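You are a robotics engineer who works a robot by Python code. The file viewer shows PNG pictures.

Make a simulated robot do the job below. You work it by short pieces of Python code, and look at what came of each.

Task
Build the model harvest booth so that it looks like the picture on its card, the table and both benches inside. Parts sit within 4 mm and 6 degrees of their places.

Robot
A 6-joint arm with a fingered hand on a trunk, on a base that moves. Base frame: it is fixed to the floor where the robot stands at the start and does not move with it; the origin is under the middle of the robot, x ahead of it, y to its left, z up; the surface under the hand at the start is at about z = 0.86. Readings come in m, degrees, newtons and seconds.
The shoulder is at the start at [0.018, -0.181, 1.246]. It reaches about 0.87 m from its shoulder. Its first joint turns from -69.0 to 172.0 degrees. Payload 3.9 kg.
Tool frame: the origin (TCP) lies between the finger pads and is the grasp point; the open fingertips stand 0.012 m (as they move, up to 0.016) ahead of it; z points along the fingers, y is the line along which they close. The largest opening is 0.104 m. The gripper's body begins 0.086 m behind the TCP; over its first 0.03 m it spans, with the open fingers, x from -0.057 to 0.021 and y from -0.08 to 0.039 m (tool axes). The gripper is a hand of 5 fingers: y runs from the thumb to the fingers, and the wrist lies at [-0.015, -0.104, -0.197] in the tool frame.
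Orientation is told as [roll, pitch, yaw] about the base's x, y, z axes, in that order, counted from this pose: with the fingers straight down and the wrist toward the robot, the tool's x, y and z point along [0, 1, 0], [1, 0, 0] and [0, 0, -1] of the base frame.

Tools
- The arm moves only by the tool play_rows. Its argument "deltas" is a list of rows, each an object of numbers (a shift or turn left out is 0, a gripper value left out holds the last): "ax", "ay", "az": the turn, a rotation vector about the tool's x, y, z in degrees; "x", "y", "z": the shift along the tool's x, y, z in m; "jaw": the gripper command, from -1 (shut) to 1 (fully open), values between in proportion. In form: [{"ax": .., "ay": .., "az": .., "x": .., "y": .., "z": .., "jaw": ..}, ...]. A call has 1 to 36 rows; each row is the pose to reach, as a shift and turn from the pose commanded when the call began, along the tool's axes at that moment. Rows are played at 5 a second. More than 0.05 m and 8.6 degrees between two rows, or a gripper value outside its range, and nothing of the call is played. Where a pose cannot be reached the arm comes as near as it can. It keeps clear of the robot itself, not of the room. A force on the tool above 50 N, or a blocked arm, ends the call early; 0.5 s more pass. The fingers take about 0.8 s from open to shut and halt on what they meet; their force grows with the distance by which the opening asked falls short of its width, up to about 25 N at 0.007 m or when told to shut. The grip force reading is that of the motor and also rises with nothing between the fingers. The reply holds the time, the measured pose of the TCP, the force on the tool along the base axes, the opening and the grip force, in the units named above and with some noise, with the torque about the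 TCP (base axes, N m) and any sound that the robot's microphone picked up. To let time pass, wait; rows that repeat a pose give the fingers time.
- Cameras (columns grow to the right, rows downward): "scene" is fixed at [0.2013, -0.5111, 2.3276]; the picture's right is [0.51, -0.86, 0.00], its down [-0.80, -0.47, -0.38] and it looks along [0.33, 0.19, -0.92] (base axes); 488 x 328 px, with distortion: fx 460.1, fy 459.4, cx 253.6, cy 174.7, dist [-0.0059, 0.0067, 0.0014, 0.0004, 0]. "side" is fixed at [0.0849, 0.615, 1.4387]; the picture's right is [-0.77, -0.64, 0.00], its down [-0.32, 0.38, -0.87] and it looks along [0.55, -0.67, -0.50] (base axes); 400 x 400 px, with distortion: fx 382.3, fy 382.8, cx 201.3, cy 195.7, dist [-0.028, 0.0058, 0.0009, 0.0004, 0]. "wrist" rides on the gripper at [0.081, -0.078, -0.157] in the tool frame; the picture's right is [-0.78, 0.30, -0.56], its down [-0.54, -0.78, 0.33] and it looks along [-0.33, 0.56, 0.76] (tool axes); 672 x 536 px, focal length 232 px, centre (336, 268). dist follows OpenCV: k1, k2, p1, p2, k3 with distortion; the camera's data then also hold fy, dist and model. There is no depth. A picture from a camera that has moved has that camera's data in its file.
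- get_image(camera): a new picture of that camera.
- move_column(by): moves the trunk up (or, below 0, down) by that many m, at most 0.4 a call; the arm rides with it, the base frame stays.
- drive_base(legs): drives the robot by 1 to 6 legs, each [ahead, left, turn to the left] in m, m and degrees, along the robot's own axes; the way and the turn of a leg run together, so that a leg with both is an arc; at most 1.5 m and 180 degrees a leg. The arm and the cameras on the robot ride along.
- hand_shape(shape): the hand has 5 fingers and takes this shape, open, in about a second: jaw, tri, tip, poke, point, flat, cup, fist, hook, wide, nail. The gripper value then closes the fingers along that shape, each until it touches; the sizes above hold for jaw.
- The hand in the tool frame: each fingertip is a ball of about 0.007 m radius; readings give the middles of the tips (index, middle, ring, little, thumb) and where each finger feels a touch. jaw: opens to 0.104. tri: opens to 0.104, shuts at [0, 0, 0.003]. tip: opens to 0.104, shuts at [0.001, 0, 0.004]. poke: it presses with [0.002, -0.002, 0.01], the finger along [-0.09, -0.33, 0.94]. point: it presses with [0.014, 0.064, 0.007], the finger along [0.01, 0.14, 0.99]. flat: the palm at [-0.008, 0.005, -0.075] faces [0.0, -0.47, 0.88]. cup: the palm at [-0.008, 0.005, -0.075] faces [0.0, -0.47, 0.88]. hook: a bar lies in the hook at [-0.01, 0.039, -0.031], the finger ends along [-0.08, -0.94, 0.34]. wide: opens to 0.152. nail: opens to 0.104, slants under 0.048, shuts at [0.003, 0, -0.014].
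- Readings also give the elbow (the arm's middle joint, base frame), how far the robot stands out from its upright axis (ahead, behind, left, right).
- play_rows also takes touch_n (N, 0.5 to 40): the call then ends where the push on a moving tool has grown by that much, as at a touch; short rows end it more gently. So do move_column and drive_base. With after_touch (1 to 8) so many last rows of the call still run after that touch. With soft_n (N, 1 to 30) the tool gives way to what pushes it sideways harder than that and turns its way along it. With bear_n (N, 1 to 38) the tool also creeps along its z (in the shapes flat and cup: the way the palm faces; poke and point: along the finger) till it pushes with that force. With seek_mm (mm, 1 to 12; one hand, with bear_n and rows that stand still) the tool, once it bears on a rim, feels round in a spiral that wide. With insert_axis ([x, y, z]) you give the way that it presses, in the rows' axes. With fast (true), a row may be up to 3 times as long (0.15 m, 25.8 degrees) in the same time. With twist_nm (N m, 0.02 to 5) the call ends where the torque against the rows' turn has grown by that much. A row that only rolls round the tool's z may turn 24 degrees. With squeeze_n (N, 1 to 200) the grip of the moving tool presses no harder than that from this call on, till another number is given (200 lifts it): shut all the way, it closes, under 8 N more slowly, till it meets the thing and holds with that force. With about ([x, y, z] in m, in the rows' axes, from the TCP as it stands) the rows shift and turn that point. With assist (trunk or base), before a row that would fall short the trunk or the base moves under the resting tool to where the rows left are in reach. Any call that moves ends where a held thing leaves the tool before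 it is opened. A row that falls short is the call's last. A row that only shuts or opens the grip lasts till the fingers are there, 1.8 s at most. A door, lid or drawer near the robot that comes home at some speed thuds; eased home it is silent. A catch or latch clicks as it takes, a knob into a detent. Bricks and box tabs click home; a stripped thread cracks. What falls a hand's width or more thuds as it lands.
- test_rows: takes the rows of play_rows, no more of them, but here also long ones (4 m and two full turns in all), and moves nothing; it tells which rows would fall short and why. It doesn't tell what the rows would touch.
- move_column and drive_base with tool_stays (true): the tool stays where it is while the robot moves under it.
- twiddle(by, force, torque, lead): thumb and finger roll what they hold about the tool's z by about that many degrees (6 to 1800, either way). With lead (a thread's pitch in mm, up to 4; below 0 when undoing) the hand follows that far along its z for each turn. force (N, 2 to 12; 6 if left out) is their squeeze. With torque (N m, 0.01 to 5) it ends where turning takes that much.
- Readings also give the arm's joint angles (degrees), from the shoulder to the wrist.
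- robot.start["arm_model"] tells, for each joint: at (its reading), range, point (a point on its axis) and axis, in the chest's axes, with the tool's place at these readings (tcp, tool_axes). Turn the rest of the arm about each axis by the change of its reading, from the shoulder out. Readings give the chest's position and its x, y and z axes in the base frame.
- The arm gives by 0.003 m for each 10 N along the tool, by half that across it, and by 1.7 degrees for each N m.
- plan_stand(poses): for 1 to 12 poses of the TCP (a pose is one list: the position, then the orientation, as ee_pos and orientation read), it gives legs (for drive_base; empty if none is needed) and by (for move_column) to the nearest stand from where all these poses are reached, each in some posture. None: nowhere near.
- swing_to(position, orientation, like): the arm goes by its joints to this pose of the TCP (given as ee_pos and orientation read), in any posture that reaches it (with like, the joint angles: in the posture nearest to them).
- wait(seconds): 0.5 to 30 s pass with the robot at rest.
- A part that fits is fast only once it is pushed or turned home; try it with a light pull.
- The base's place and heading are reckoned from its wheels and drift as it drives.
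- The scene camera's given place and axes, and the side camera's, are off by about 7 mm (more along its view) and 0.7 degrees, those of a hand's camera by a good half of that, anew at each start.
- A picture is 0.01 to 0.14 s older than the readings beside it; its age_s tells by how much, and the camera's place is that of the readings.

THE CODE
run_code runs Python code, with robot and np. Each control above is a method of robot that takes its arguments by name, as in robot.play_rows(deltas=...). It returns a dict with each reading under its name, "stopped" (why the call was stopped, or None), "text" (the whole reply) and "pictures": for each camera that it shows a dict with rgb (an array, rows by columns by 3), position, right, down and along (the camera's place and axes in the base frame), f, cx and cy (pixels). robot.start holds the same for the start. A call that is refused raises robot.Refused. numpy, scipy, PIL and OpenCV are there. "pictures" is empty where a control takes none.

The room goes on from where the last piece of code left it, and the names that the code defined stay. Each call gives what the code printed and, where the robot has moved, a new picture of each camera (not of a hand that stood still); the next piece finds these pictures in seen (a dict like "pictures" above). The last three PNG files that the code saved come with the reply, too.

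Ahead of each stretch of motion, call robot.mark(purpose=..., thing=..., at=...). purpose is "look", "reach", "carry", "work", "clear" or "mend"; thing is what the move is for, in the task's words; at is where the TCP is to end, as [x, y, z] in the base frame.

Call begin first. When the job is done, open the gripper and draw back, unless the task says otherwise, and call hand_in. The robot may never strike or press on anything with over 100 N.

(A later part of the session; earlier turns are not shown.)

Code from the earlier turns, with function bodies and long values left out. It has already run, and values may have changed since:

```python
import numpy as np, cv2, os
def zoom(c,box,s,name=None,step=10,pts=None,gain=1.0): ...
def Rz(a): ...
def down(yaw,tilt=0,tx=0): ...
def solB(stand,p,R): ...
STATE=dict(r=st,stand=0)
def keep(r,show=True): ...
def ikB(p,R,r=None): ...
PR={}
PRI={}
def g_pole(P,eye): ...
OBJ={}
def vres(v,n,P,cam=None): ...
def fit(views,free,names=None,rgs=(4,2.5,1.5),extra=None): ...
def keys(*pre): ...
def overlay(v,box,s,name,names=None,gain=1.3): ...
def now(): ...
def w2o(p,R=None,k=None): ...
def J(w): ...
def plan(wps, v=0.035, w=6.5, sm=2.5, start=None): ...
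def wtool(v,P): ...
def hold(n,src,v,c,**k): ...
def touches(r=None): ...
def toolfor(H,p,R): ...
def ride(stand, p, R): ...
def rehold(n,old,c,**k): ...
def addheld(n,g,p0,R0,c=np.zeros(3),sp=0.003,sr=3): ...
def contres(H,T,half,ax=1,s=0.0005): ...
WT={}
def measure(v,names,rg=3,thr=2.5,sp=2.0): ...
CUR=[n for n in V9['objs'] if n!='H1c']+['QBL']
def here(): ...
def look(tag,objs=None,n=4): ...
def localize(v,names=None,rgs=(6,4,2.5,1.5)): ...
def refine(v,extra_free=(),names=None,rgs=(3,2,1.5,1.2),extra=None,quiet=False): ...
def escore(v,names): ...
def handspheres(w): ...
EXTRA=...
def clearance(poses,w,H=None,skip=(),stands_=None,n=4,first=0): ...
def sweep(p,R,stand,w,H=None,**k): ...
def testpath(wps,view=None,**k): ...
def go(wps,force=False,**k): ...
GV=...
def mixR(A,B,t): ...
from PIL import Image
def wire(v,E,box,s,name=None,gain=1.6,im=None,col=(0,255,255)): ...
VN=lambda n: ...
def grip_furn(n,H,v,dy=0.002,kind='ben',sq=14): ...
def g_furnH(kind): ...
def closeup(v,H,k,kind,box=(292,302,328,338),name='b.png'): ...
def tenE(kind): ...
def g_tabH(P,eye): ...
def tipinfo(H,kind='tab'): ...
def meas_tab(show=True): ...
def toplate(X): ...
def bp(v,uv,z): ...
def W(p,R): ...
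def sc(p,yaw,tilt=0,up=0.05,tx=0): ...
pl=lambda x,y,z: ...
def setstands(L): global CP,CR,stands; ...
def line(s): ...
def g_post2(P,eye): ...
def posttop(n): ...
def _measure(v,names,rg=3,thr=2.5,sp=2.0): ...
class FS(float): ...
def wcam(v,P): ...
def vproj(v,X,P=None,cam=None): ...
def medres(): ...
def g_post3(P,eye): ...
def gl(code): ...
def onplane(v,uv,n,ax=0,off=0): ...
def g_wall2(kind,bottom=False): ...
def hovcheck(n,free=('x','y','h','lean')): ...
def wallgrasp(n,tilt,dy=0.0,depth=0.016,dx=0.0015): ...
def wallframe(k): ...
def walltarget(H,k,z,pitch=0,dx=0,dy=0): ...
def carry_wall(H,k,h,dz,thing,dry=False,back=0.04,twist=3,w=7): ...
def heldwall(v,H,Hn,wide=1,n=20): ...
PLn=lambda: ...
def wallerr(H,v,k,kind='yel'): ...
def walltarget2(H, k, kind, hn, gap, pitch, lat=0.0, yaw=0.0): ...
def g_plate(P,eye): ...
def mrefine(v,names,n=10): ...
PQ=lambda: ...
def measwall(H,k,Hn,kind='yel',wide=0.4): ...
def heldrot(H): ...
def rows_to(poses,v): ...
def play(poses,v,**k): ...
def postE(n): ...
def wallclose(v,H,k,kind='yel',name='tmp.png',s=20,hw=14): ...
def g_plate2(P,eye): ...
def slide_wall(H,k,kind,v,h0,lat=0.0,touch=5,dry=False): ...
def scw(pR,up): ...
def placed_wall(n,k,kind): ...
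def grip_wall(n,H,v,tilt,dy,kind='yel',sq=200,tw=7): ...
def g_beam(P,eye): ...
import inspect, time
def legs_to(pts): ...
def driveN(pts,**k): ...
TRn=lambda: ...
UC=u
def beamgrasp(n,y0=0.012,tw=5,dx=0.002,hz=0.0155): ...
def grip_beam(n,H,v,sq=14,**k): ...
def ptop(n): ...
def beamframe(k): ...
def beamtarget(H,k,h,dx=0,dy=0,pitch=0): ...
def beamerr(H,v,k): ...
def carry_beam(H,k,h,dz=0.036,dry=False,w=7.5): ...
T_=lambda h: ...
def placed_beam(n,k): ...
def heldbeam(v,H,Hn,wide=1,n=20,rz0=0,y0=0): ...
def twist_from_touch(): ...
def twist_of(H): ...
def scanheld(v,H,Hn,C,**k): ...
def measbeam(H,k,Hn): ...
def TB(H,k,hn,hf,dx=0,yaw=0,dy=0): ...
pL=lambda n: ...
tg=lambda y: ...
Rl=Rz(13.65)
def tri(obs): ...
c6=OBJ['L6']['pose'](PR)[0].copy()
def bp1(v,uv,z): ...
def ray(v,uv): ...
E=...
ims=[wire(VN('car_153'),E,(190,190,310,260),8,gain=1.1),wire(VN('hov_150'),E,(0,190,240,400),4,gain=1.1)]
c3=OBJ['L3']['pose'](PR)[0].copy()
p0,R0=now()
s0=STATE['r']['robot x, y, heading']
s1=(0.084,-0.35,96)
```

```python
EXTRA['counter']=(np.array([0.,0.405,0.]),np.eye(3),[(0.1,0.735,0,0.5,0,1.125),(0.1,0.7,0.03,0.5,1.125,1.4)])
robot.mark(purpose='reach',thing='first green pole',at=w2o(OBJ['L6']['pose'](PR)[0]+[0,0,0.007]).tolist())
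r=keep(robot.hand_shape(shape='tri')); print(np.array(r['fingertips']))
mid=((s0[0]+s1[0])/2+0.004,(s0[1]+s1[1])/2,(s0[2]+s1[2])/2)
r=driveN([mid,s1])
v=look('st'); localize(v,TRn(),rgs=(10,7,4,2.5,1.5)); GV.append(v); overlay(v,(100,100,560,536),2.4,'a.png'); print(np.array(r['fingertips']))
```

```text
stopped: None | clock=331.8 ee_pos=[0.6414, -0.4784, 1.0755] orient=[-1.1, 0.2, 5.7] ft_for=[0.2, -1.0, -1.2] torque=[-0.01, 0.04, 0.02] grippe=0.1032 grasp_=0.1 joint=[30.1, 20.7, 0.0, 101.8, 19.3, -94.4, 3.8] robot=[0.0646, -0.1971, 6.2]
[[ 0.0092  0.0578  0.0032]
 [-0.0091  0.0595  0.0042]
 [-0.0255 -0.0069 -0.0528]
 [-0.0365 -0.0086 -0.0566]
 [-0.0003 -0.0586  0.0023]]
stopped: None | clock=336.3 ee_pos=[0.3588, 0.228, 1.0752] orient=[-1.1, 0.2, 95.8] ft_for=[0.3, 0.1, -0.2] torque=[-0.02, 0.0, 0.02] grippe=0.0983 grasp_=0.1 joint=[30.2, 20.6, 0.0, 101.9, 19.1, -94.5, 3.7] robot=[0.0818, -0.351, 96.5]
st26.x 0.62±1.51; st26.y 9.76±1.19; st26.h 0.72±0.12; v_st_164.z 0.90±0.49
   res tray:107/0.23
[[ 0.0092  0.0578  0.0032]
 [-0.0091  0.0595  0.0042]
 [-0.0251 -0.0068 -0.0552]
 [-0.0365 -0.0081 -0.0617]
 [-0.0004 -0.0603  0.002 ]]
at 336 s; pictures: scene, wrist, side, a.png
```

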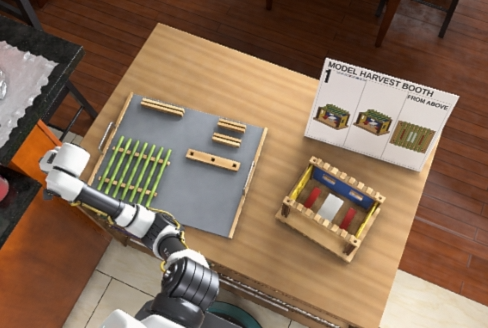

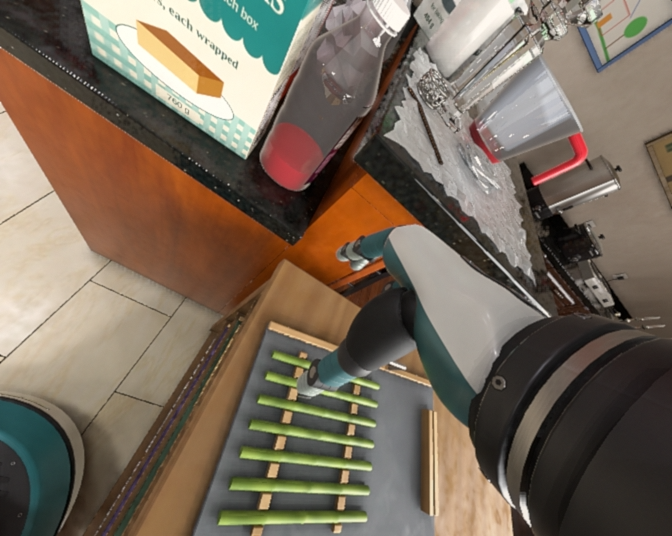

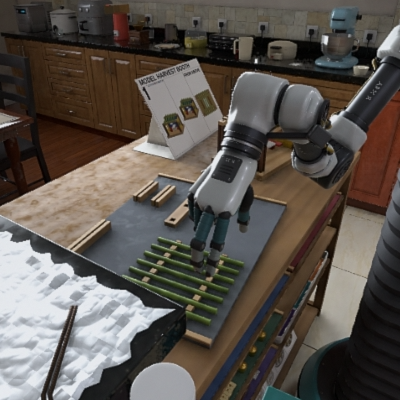

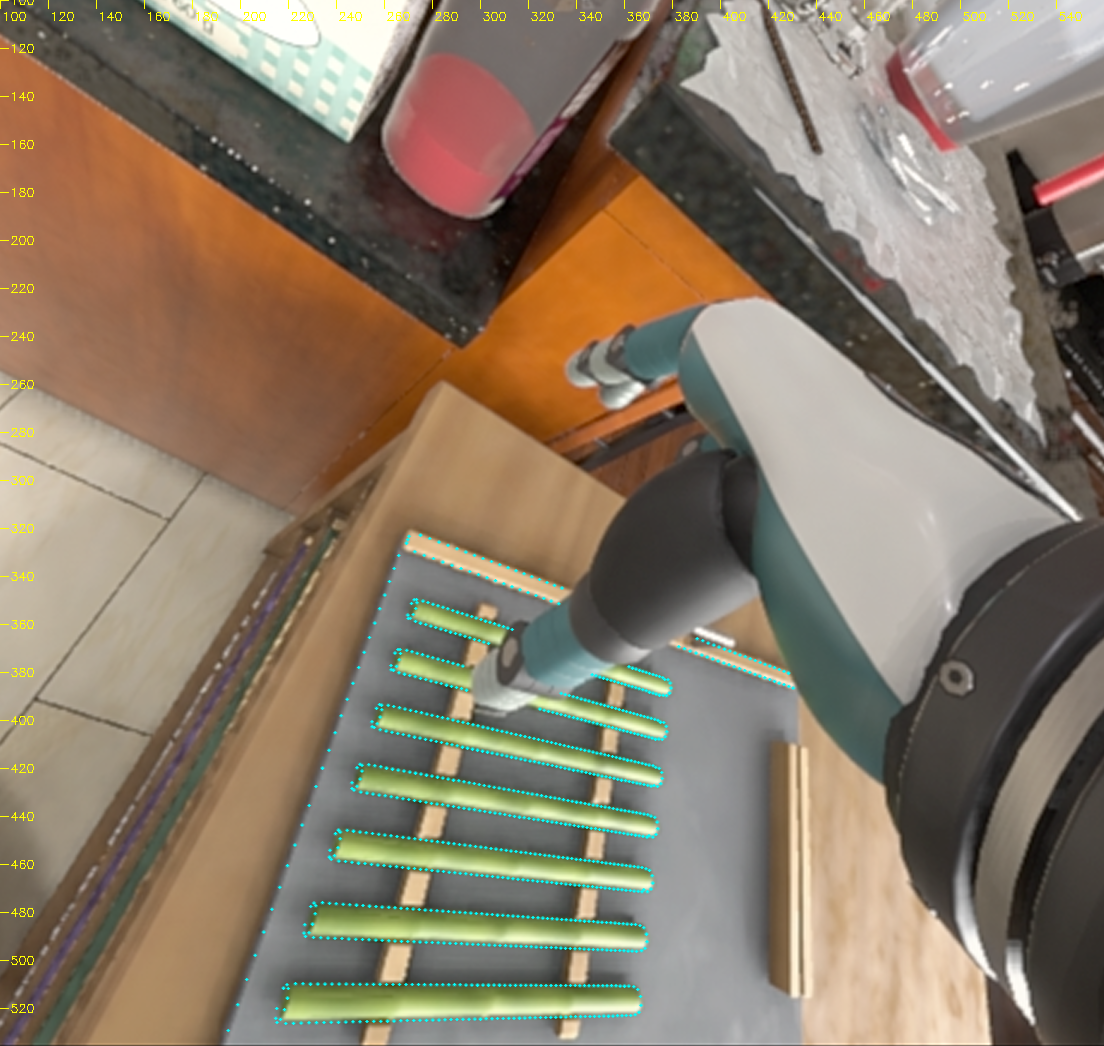

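```python
_hs_jaw=handspheres
def handspheres(w):
    t=w/2+0.008; S_=[]
    def cap(a,b,r,n=3): 
        for s_ in np.linspace(0,1,n): S_.append((*(np.array(a)*(1-s_)+np.array(b)*s_),r))
    for x,z in ((0.009,0.004),(-0.009,0.004)):
        pip=(x,0.024+0.6*t,z-0.038); cap((x,t,z),pip,0.0075,6); cap(pip,(x,0.028,-0.072),0.01,4)
    for x in (-0.027,-0.043):
        cap((x,0.028,-0.072),(x,0.017,-0.026),0.0095,6); cap((x,0.017,-0.026),(x,-0.01,-0.035),0.008,4)
    mp_=(0,-0.03-0.45*t,-0.05); cap((0,-t,0.003),(0,-t-0.009,-0.02),0.0075,5); cap((0,-t-0.009,-0.02),mp_,0.009,4); cap(mp_,(0,-0.035,-0.1),0.017,4)
    for x in (0,-0.035): cap((x,0.016,-0.08),(x,-0.05,-0.135),0.023,5)
    cap((-0.015,-0.06,-0.14),(-0.015,-0.104,-0.197),0.043,3); cap((0.081,-0.078,-0.157),(0.081,-0.085,-0.17),0.027,2); cap((0.03,-0.08,-0.16),(0.07,-0.08,-0.16),0.015,2)
    return np.array(S_)
def polegrasp(n,dx=0.0,dy=0.002,hz=0.0125,tw=0,tx=0):
    p,R=OBJ[n]['pose'](PR); g=p+R@[dx,dy,0]; g[2]=PR['z.tray']+hz; return w2o(g,down(PR[n+'.h']+90+tw,0,tx))
PK=dict(dx=-0.006)
g,gR=polegrasp('L6',**PK); print(gR, ikB(g,gR))
wps=[(g+Rl@[-0.02,-0.004,0.085],gR),(g+[0,0,0.03],gR,0.016)]
st_,out=plan(wps,w=7.5,start=w2o(*wtool(v,PR))); a=clearance(out,0.018,n=5); ok=testpath(wps,view=v,w=7.5); clearance([(g,gR)],0.018,n=7)
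Image.fromarray(zoom(seen['side'],(170,160,270,290),8,gain=1.8)).save('a.png')
```

```text
[[-0.9745 -0.2243  0.    ]
 [-0.2243  0.9745  0.    ]
 [ 0.      0.     -1.    ]] (array([ 26.8365,  31.8574,   0.    ,  61.5402,  43.0723, -57.7492, -25.2483]), np.float64(0.06568347093733809), np.float64(54.857382718275524))
   clear: hand-handleL 12mm@10, hand-L5 24mm@10, hand-L6 24mm@10, hand-rimL 25mm@10, hand-tray 31mm@10
rows 11 err 0.0000 sv 0.072 margin 22 maxdq 6 elbowz 1.095 W1z 1.122 qend [ 26.  34.  67.  43. -62. -22.]
   test: every row is in reach
   clear: hand-tray 1mm@0, hand-L5 2mm@0, hand-handleL 3mm@0, hand-L6 3mm@0, hand-rimL 5mm@0, hand-tabletop 6mm@0, hand-blocks 25mm@0
at 336 s; pictures: scene, wrist, side, a.png
```

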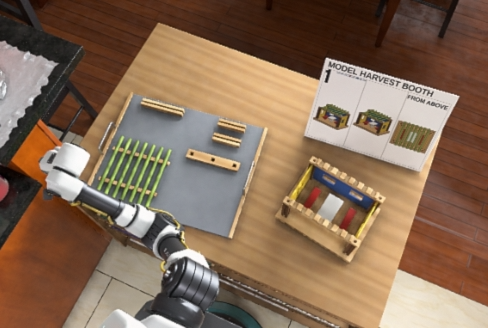

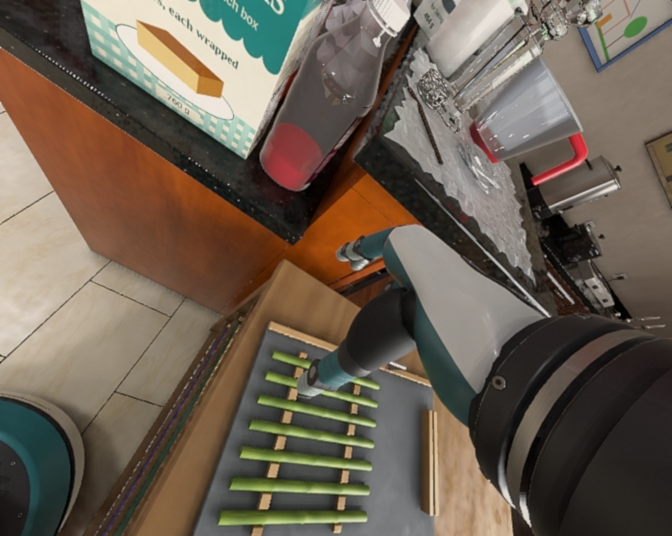

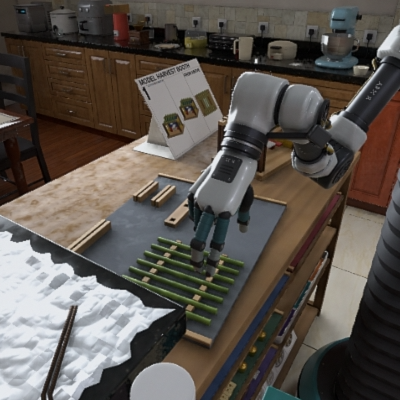

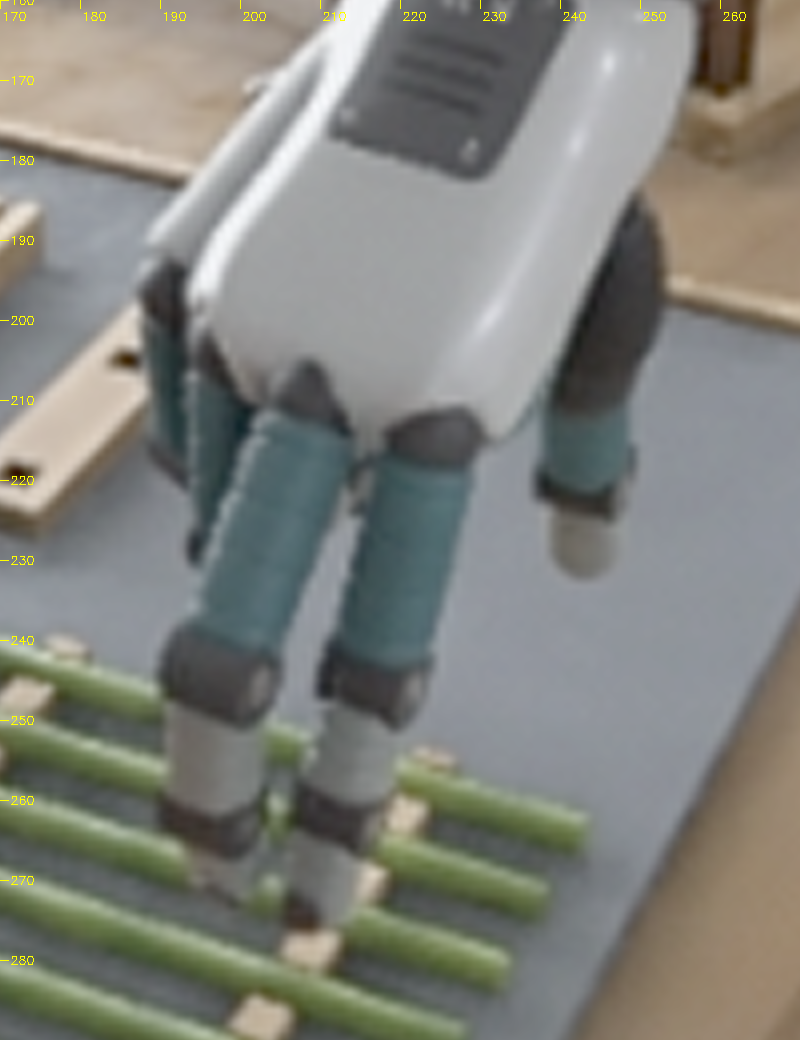

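```python
PK=dict(dx=-0.008)
g,gR=polegrasp('L6',**PK)
wps=[(g+Rl@[-0.02,-0.004,0.085],gR),(g+[0,0,0.03],gR,0.016)]
r=go(wps,w=7.5,view=v,jaw=[(0,J(0.018)),(2,J(0.018))]); print(np.array(r['fingertips'])*1e3)
v=look('hov'); refine(v,names=TRn(),rgs=(4,3,2,1.5)); GV.append(v); overlay(v,(120,150,560,536),2.5,'a.png')
g,gR=polegrasp('L6',**PK); p,R=w2o(*wtool(v,PR)); print((R.T@(g-p)*1e3).round(1))
Image.fromarray(zoom(seen['side'],(110,230,250,350),8,gain=1.8)).save('b.png')
```

```text
rows 11 err 0.0000 sv 0.072 margin 22 maxdq 6 elbowz 1.095 W1z 1.121 qend [ 26.  34.  68.  43. -62. -21.]
  t 339.1 stop:  F [1.0, -0.2, 0.4] w 0.0181 gf 0.0 miss [ 1.   0.7 -1.2] [ 0.12 -0.16 -0.17] []
[[  8.2  15.8   4.1]
 [ -9.6  16.3   2.4]
 [-25.1  -6.8 -55.2]
 [-36.3  -8.3 -62.1]
 [ -0.4 -16.8   3.8]]
hov_165 dp [ 0.1 -1.8  1. ] dr [-0.02 -0.05  0.  ]
   res tray:57/0.19
[ 0.9  1.3 29.8]
at 339 s; pictures: scene, wrist, side, a.png, b.png
```

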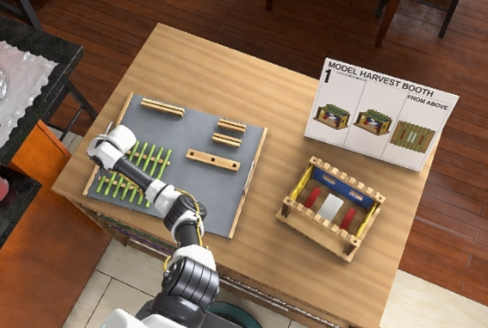

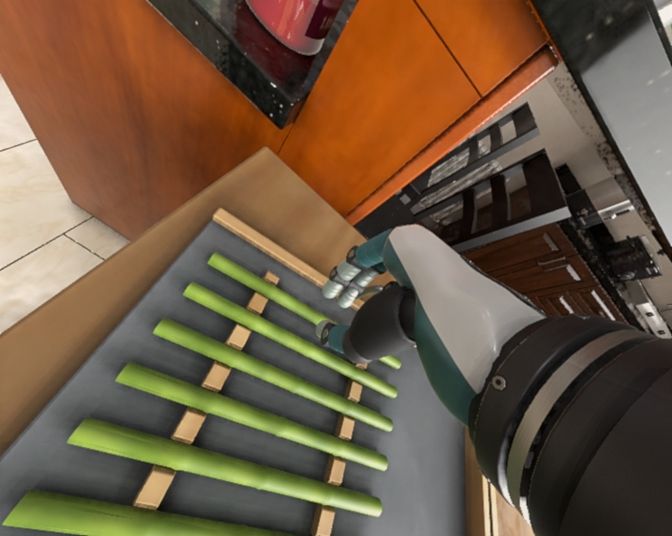

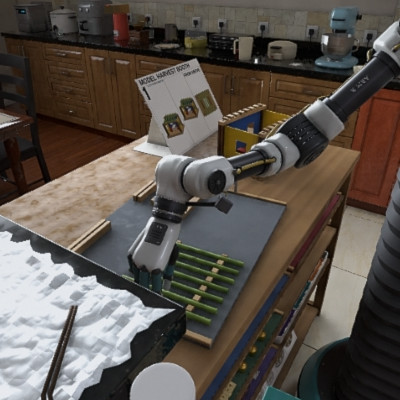

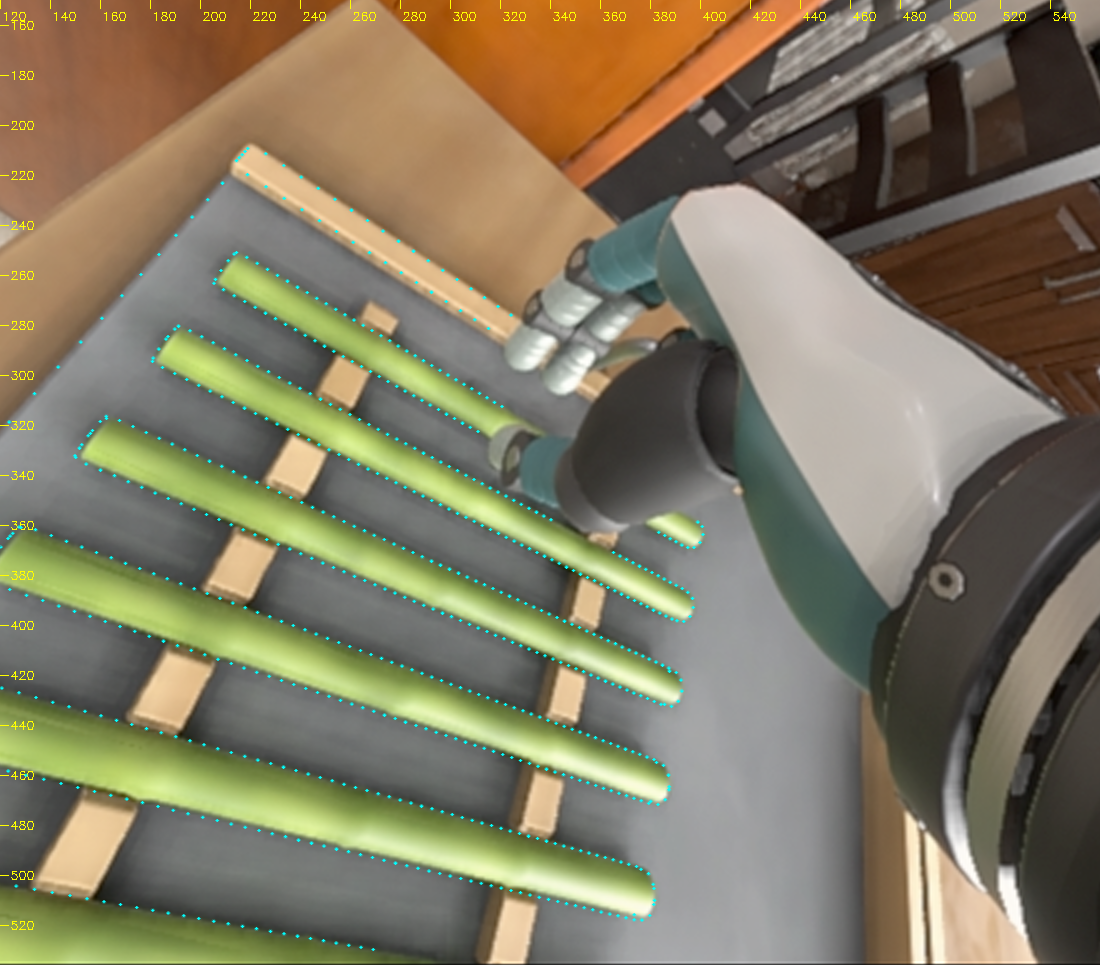

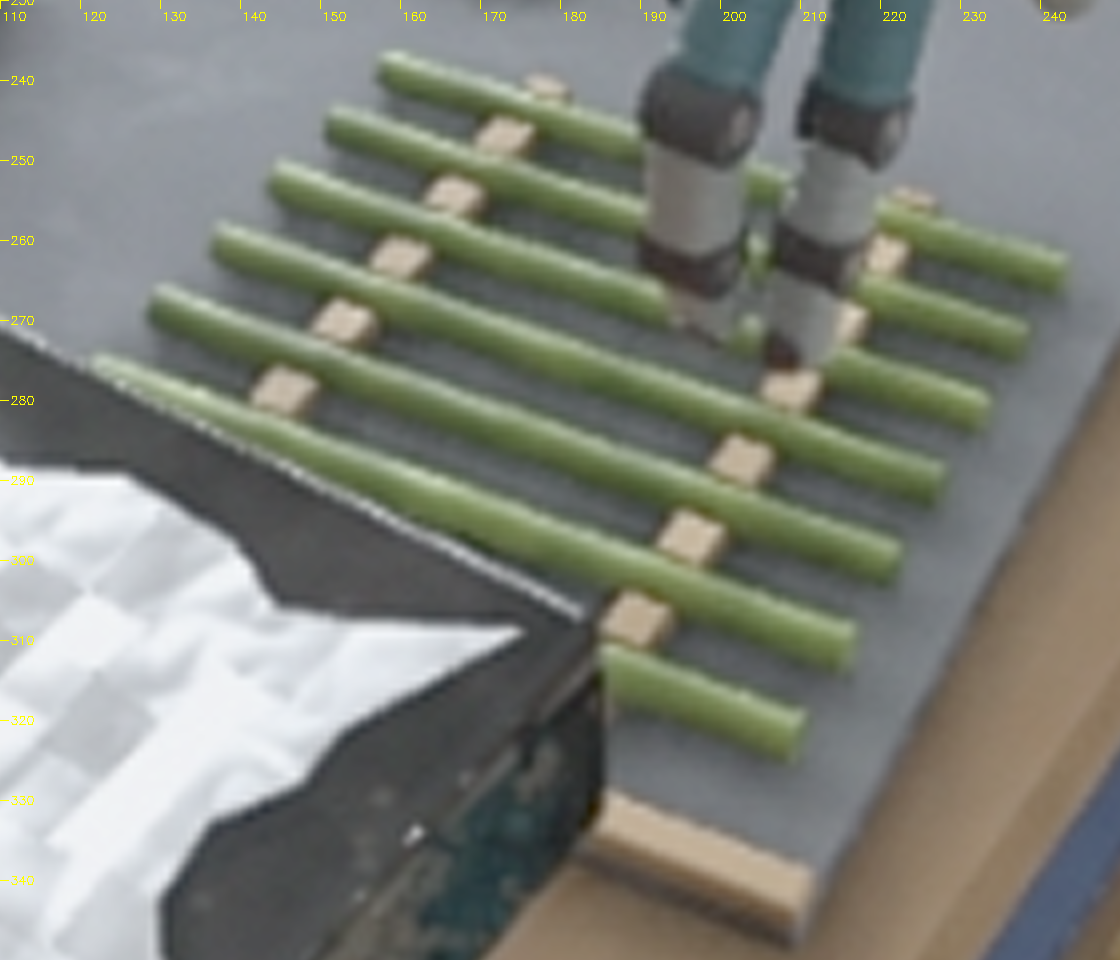

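```python
g,gR=polegrasp('L6',hz=0.0135,**PK)
r=go([(g+[0,0,0.018],gR,0.006),(g,gR,0.0045)],sm=1,view=v,touch_n=3); print(touches(),np.array(r['fingertips'])[[0,1,4]]*1e3)
v=look('low'); refine(v,names=TRn()); GV.append(v); p,R=w2o(*wtool(v,PR)); e=R.T@(polegrasp('L6',**PK)[0]-p); print('grasp point in tool',(e*1e3).round(1))
overlay(v,(280,260,400,380),9,'a.png',gain=1.3)
```

```text
rows 7 err 0.0001 sv 0.067 margin 54 maxdq 1 elbowz 1.107 W1z 1.094 qend [ 26.  32.  63.  43. -58. -24.]
  t 340.9 stop:  F [0.5, -0.5, 0.5] w 0.0181 gf 0.1 miss [-0.2  1.7 -0.6] [-0.14  0.16  0.16] []
[None, None, None, None, None] [[  8.2  15.8   4.1]
 [ -9.6  16.3   2.4]
 [ -0.4 -16.8   3.8]]
low_166 dp [-0.5 -1.5  1.1] dr [-0.05 -0.03  0.02]
   res tray:52/0.23
grasp point in tool [-0.6 -0.4  1.5]
at 341 s; pictures: scene, wrist, side, a.png
```

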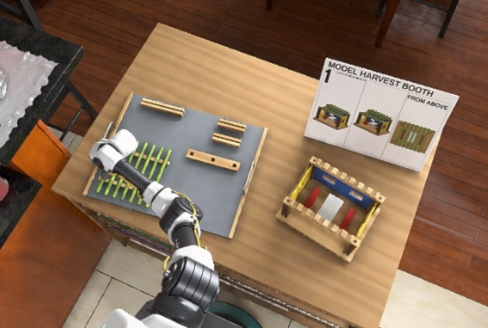

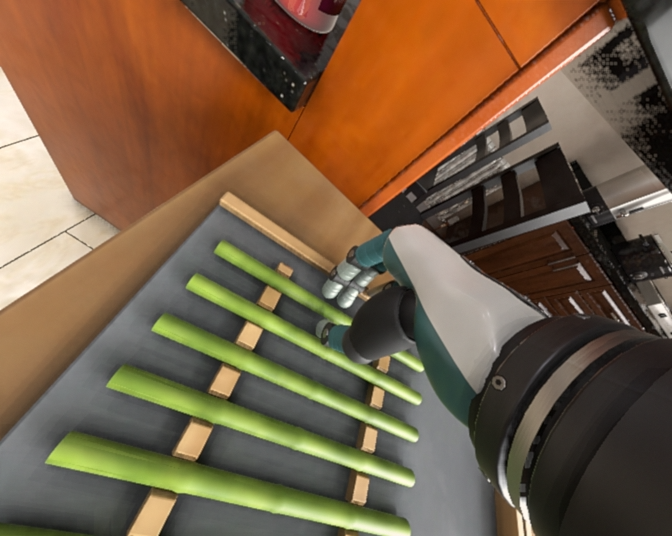

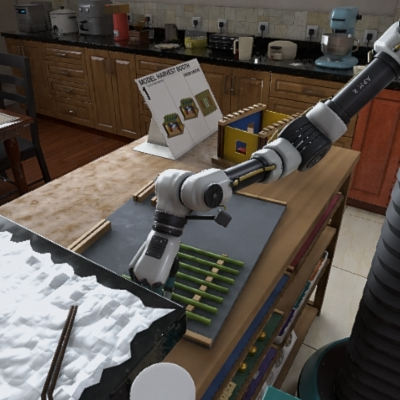

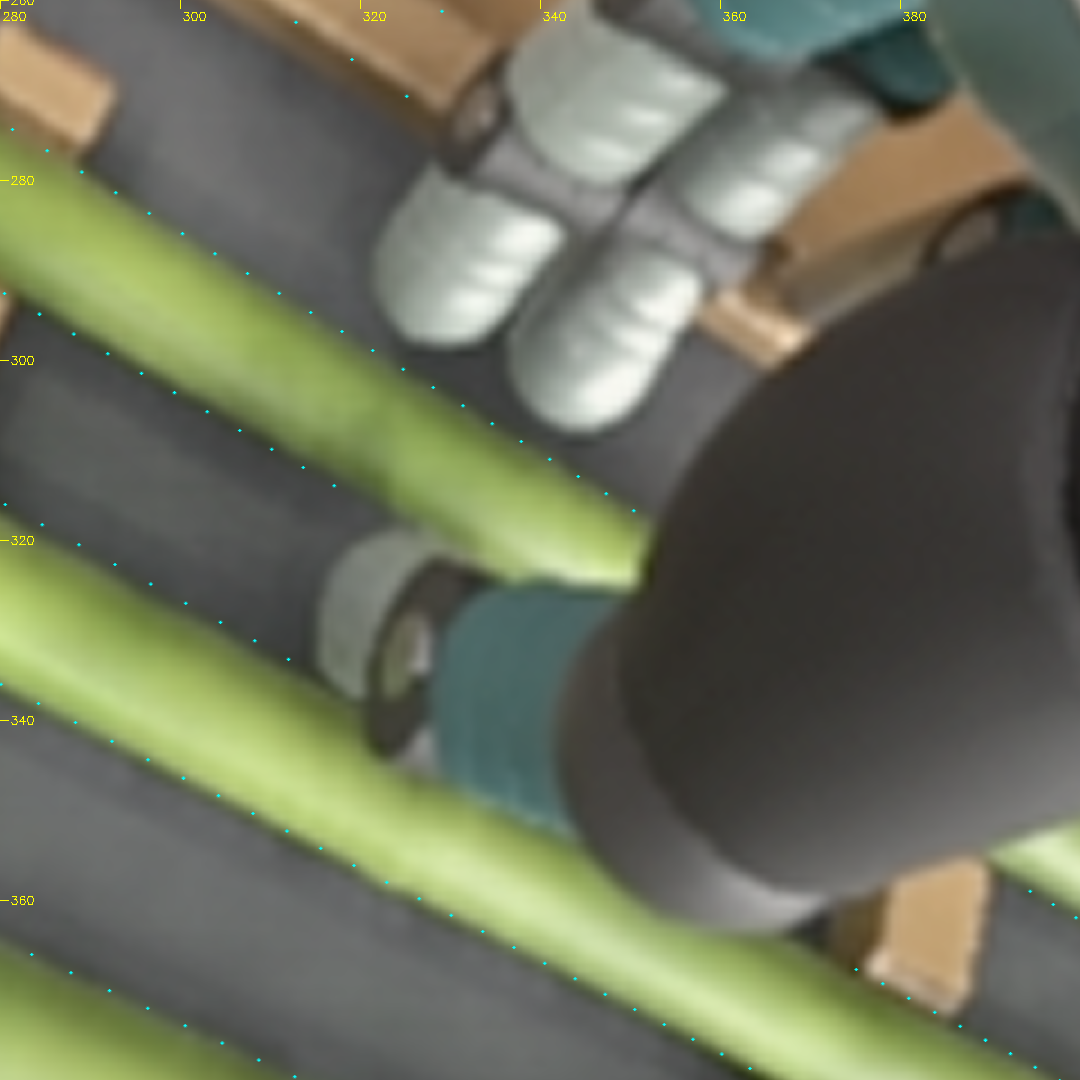

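```python
c=dict(z=0.002,y=-0.0012)
r=keep(robot.play_rows(deltas=[dict(z=0.002,y=-0.0004),dict(c,jaw=-1),dict(c,jaw=-1)],squeeze_n=7),False); STATE['pred']=None
print(r['clock'],r['stopped'],'w',r['gripper_width'],'gf',r['grasp_force'],r['ft_force'],r['torque'],touches()); print(np.array(r['fingertips'])[[0,1,4]]*1e3)
v=look('grip'); refine(v,names=[n for n in TRn() if n!='L6']); p,R=wtool(v,PR); a,B=OBJ['L6']['pose'](PR); print('pole in tool',(R.T@(a-p)*1e3).round(1),'TCP over tray',(p[2]-0.868)*1e3)
overlay(v,(200,230,440,390),4.6,'a.png',gain=1.3)
```

```text
342.5 None w 0.009 gf 6.8 [-0.2, -0.9, 2.9] [-0.02, -0.01, 0.0] [[0.0094, 0.0058, 0.0053], [-0.0081, 0.0058, 0.0057], None, None, [0.0005, -0.0059, 0.0049]]
[[  9.2  10.8   3.7]
 [ -7.2  11.7   3. ]
 [  0.2 -11.    2.7]]
grip_167 dp [ 0.  -1.1  0.9] dr [-0.01 -0.03 -0.02]
   res tray:53/0.11
pole in tool [-8.6 -1.3  6.2] TCP over tray 12.120013884816206
at 342 s; pictures: scene, wrist, side, a.png
```

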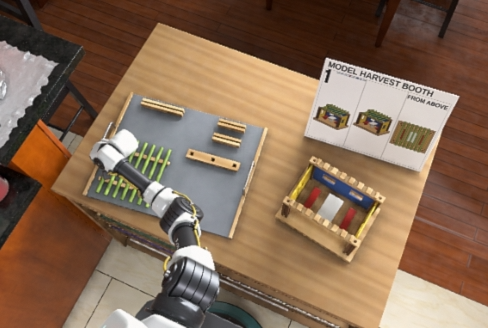

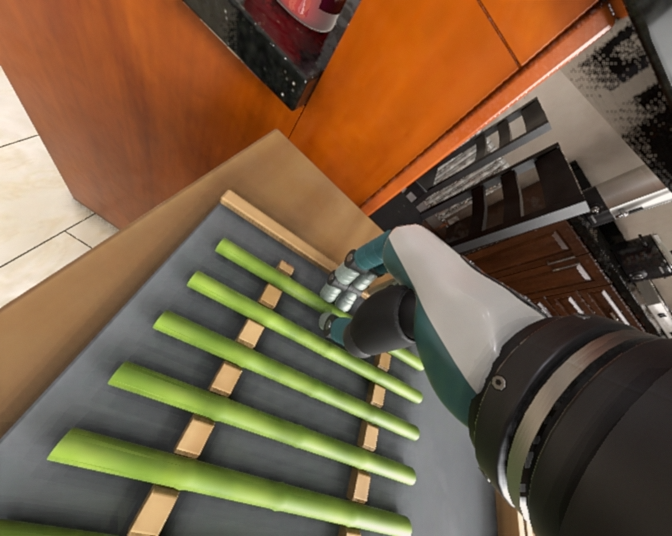

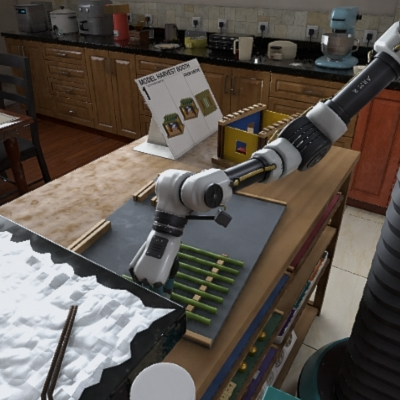

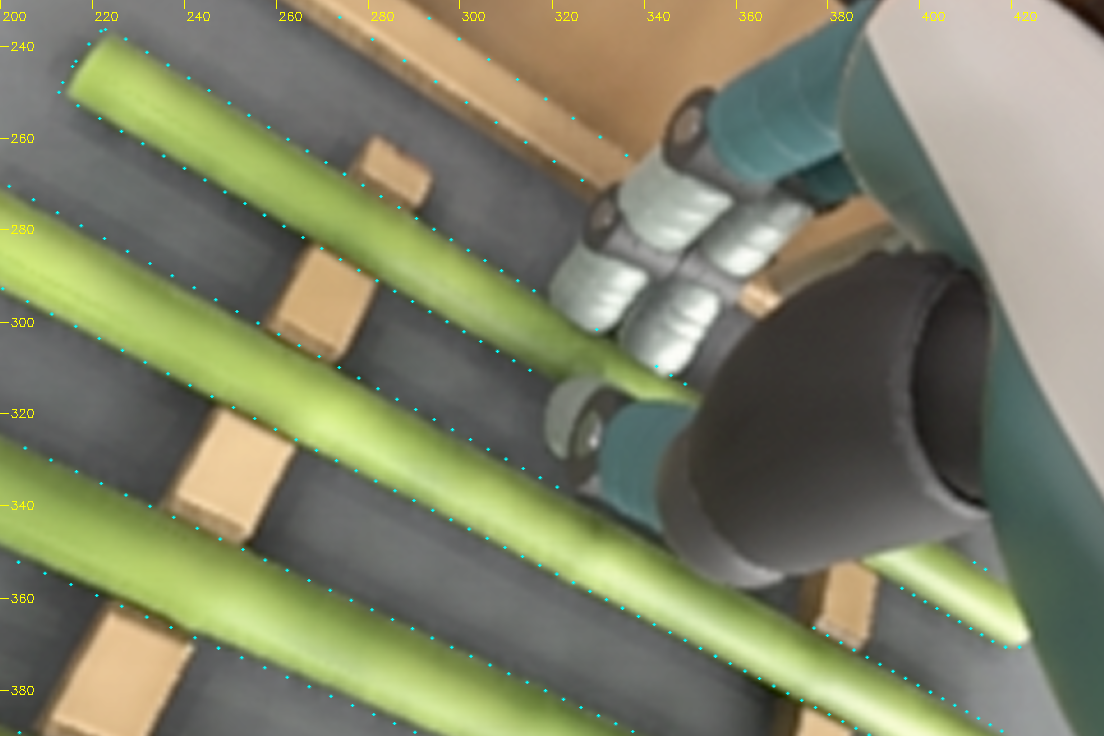

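```python
PC=np.zeros(3)
def poleloc(H):
    a,B=OBJ[H]['loc'](PR); x=B[:,0]*np.sign(B[0,0]); return a,np.degrees(np.arctan2(x[1],x[0])),np.degrees(np.arcsin(x[2]))
def heldpole(v,H,Hn,scan=True,sp=0.002):
    rehold(Hn,H,PC,sp=sp,sr=5); PRI[Hn+'.rx']=(0,0.05); PRI[Hn+'.z']=(0,0.001); v['objs']=[m for m in v['objs'] if m[0]!='H']+[Hn]; ks=keys(Hn)
    WT[Hn]=1.0; measure(v,[Hn],2); T=touches(); ex=contres(Hn,T,0,ax=1,s=0.0004) if sum(t is not None for t in T)>=2 and T[4] is not None else None
    L=[]
    for rz in (np.arange(-10,10.1,0.8) if scan else [0]):
        for y in (-0.0015,0,0.0015):
            PR.update({k:0 for k in ks}); PR[Hn+'.rz']=rz; PR[Hn+'.y']=y; L.append((escore(v,[Hn]),rz,y))
    L.sort(reverse=True); best=None
    for s_,rz,y in L[:3]:
        PR.update({k:0 for k in ks}); PR[Hn+'.rz']=rz; PR[Hn+'.y']=y
        fit([v],ks,names=[Hn],rgs=(4,3,2,1.5),extra=ex); s_=escore(v,[Hn])
        if best is None or s_>best[0]: best=(s_,{k:PR[k] for k in ks})
    PR.update(best[1]); sd=fit([v],ks,names=[Hn],rgs=(1.5,),extra=ex); a,tw,pt=poleloc(Hn)
    print('   score %.2f pole in tool'%best[0],(a*1e3).round(1),'twist %.2f pitch %.2f'%(tw,pt),'res %.2f'%np.median(np.abs(vres(v,Hn,PR))),'sd',{k[-2:]:round(s*(1e3 if k[-2]=='.' else 1),2) for k,s in sd.items()})
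CUR.remove('L6'); hold('HP0','L6',v,PC); heldpole(v,'HP0','HP1',scan=False)
robot.mark(purpose='carry',thing='first green pole',at=w2o(tg(-0.09)+[0,0,0.011]).tolist())
p0,R0=now()
r=go([(p0+[0,0,0.024],R0,0.006)],sm=1)
print(touches(),np.array(r['fingertips'])[[0,1,4]]*1e3)
u=look('up',CUR+['HP1']); heldpole(u,'HP1','HP2'); overlay(u,(200,220,440,390),4.6,'a.png',names=['HP2'],gain=1.3)
```

```text
score 5.33 pole in tool [-7.9 -0.7  8.1] twist 0.78 pitch 1.53 res 0.21 sd {'.x': np.float64(1.78), 'rx': np.float64(0.05), '.y': np.float64(0.27), 'ry': np.float64(0.82), '.z': np.float64(0.58), 'rz': np.float64(0.38)}
rows 5 err 0.0001 sv 0.067 margin 54 maxdq 1 elbowz 1.109 W1z 1.095 qend [ 26.  33.  67.  43. -61. -22.]
  t 343.8 stop:  F [-0.2, -0.1, -1.1] w 0.0092 gf 7.0 miss [ 0.8 -0.3 -1. ] [0.02 0.   0.09] []
[[0.0095, 0.0062, 0.006], [-0.0087, 0.0056, 0.0047], None, None, [-0.0002, -0.0048, 0.005]] [[  9.2  10.8   3.7]
 [ -9.2  10.9   2.9]
 [  0.2 -11.    2.7]]
   score 5.32 pole in tool [-8.7 -0.1 10.9] twist 2.16 pitch 1.87 res 0.25 sd {'.x': np.float64(0.27), 'rx': np.float64(0.05), '.y': np.float64(0.26), 'ry': np.float64(0.46), '.z': np.float64(0.53), 'rz': np.float64(0.22)}
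at 344 s; pictures: scene, wrist, side, a.png
```

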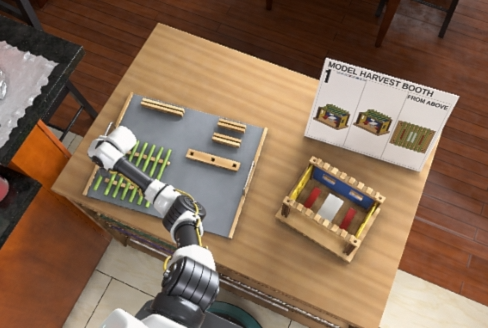

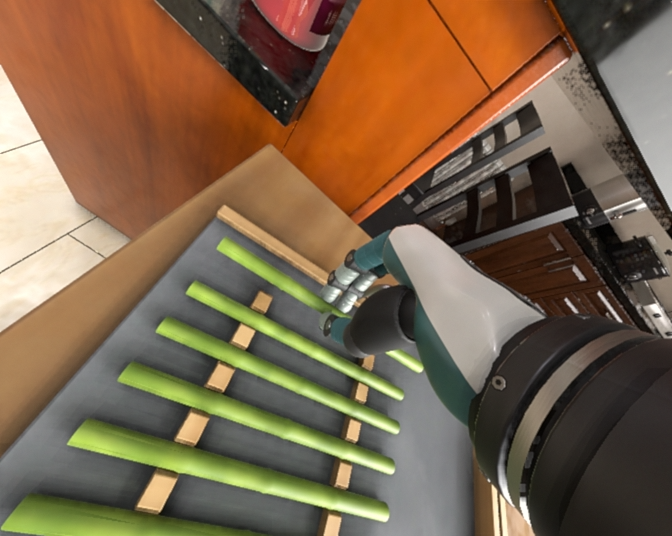

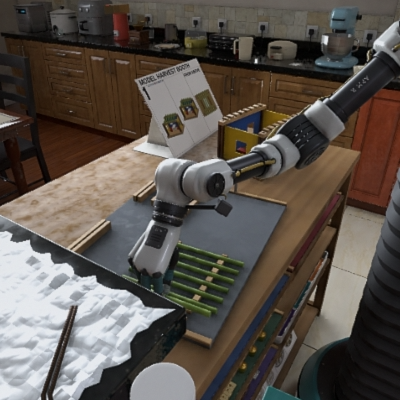

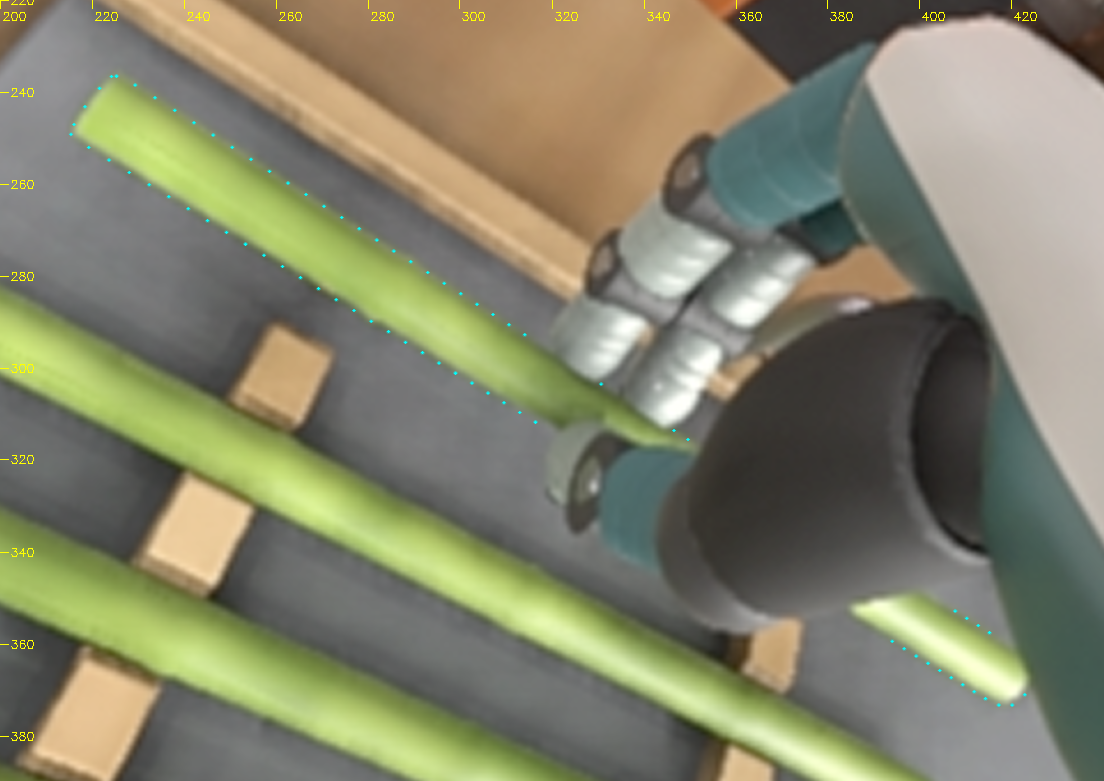

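```python
def heldpole(v,H,Hn,scan=True,sp=0.002,z0=0.007):
    a,tw,pt=poleloc(H); B=OBJ[H]['loc'](PR)[1]
    B0=Rz(tw)@np.diag([-1.,1,-1]); addheld(Hn,g_pole,np.array([a[0],a[1],z0]),B0,PC,sp=sp,sr=5)
    PRI[Hn+'.rx']=(0,0.05); PRI[Hn+'.z']=(0,0.0004); PRI[Hn+'.ry']=(0,0.7); v['objs']=[m for m in v['objs'] if m[0]!='H']+[Hn]; ks=keys(Hn)
    WT[Hn]=0.4; measure(v,[Hn],2); T=touches(); ex=contres(Hn,T,0,ax=1,s=0.0006) if sum(t is not None for t in T)>=2 and T[4] is not None else None
    L=[]
    for rz in (np.arange(-10,10.1,0.8) if scan else [0]):
        for y in (-0.0015,0,0.0015):
            PR.update({k:0 for k in ks}); PR[Hn+'.rz']=rz; PR[Hn+'.y']=y; L.append((escore(v,[Hn]),rz,y))
    L.sort(reverse=True); best=None
    for s_,rz,y in L[:3]:
        PR.update({k:0 for k in ks}); PR[Hn+'.rz']=rz; PR[Hn+'.y']=y
        fit([v],ks,names=[Hn],rgs=(4,3,2,1.5),extra=ex); s_=escore(v,[Hn])
        if best is None or s_>best[0]: best=(s_,{k:PR[k] for k in ks})
    PR.update(best[1]); sd=fit([v],ks,names=[Hn],rgs=(1.5,),extra=ex); a,tw,pt=poleloc(Hn)
    print('   score %.2f pole in tool'%best[0],(a*1e3).round(1),'twist %.2f pitch %.2f'%(tw,pt),'res %.2f'%np.median(np.abs(vres(v,Hn,PR))),'sdx %.2f'%(sd[Hn+'.x']*1e3)); return best[0]
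print(OBJ['HP0']['loc'](PR))
heldpole(v,'HP0','HP1',z0=0.0062); heldpole(u,'HP1','HP2')
ZP=lambda P:P['post.L']+P['beam.t']+0.006
def poleframe(y):
    q,Q=OBJ['plate']['pose'](PR); return q+Q@[0,y,ZP(PR)],Q
def poletarget(H,y,h,dx=0,dy=0,yaw=0):
    q,Q=poleframe(y); return w2o(*toolfor(H,q+Q@[dx,dy,h],Q@Rz(yaw)))
def poleerr(H,v,y):
    p,R=OBJ[H]['pose'](PR,v); q,Q=poleframe(y); c=Q.T@(p-q); d=Q.T@R[:,0]; out=[c+d*(s*0.08-c[0])/d[0] for s in(-1,1)]
    print('along %.2f; front (y,h)'%(c[0]*1e3),(out[0][1:]*1e3).round(2),'back',(out[1][1:]*1e3).round(2)); return c,out
for h in range(14,38,3):
    s_=(*here(),h); print(h,[None if x is None else (round(float(x[1]),3),round(x[2])) for x in (solB(s_,*poletarget('HP2',-0.09,z)) for z in (0,0.035,0.06))])
```

```text
(array([-0.0086, -0.0013,  0.0062]), array([[-1.    , -0.0021,  0.0031],
       [-0.0021,  1.    , -0.0014],
       [-0.0031, -0.0014, -1.    ]]))
   score 5.19 pole in tool [-9.1  0.   6.3] twist -1.08 pitch 0.13 res 0.60 sdx 0.54
   score 4.94 pole in tool [-9.5 -0.1  7.2] twist -0.01 pitch 0.10 res 0.47 sdx 0.48
14 [(0.054, 10), (0.057, 6), (0.058, 4)]
17 [(0.057, 11), (0.059, 8), (0.059, 5)]
20 [(0.058, 13), (0.059, 10), (0.059, 8)]
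23 [(0.057, 16), (0.057, 13), (0.057, 11)]
26 [(0.054, 20), (0.053, 18), (0.052, 16)]
29 [(0.048, 26), (0.046, 25), (0.044, 23)]
32 [(0.04, 34), (0.035, 34), (0.031, 33)]
35 [(0.026, 45), None, None]
at 344 s; pictures: none, as the robot has not moved
```

```python
_heldpole=heldpole
def heldpole(v,H,Hn,**k):
    d=PR['pole.d']; PR['pole.d']=0.0119
    try: return _heldpole(v,H,Hn,**k)
    finally: PR['pole.d']=d
heldpole(v,'HP0','HP1',z0=0.0062); heldpole(u,'HP1','HP2')
def carry_pole(H,y,h,thing,dz=0.035,dry=False,w=7.5,first=True,up=0.075):
    stand=(*here(),h); pp,RR=poletarget(H,y,dz); cp_,cR_=ride(stand,pp,RR); p0,R0=now(); pu=p0.copy(); pu[2]=0.88+up
    wps=([(p0+[0,0,0.016],R0,0.007)] if first else [])+[(pu+0.12*(cp_-p0)*[1,1,0],mixR(R0,cR_,0.04)),(cp_,cR_)]
    st_,out=plan(wps,w=w); a=clearance(out,0.009,H,first=4 if first else 1); b=sweep(cp_,cR_,stand,0.009,H); ok=testpath(wps,w=w)
    if dry: return
    assert min(a,b)>0.010 and ok
    robot.mark(purpose='carry',thing=thing,at=poletarget(H,y,0)[0].tolist())
    r=go(wps,w=w); T=touches(); print(T); assert r['stopped'] is None and T[4] is not None
    u=look('car',CUR+[H]); GV.append(u); return u
u=carry_pole('HP2',-0.09,26,'first green pole',first=False)
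heldpole(u,'HP2','HP3'); overlay(u,(200,220,440,390),4.6,'a.png',names=['HP3'],gain=1.3); print(np.array(STATE['r']['fingertips'])[[0,1,4]]*1e3)
```

```text
score 5.11 pole in tool [-9.   0.1  6.3] twist -1.35 pitch 0.10 res 0.52 sdx 0.52
   score 5.00 pole in tool [-9.5 -0.3  7.2] twist 0.17 pitch 0.11 res 0.45 sdx 0.48
   clear: hand-handleL 25mm@1, held-handleL 32mm@1, hand-L5 41mm@1, held-blocks 41mm@1
   base gap 0.032   clear: held-QMB 28mm@23, held-QMF 28mm@23, held-QFL 37mm@17, held-QBL 37mm@18
rows 11 err 0.0001 sv 0.053 margin 17 maxdq 7 elbowz 1.111 W1z 1.121 qend [ 31.  53.  76.  84. -98. -63.]
   test: every row is in reach
rows 11 err 0.0001 sv 0.053 margin 17 maxdq 7 elbowz 1.111 W1z 1.121 qend [ 31.  53.  76.  84. -98. -63.]
  t 346.5 stop:  F [-0.6, 0.2, 0.5] w 0.0097 gf 6.8 miss [ 0.9 -0.6  0. ] [0.34 0.05 0.03] []
[[0.0077, 0.0056, 0.006], [-0.0095, 0.0061, 0.005], None, None, [-0.0005, -0.0067, 0.0051]]
   score 3.83 pole in tool [-9.4 -0.4  7.1] twist -1.52 pitch 0.03 res 0.56 sdx 0.58
[[  8.8  10.7   2.4]
 [ -9.2  10.9   2.9]
 [ -0.3 -10.8   2.2]]
at 346 s; pictures: scene, wrist, side, a.png
```

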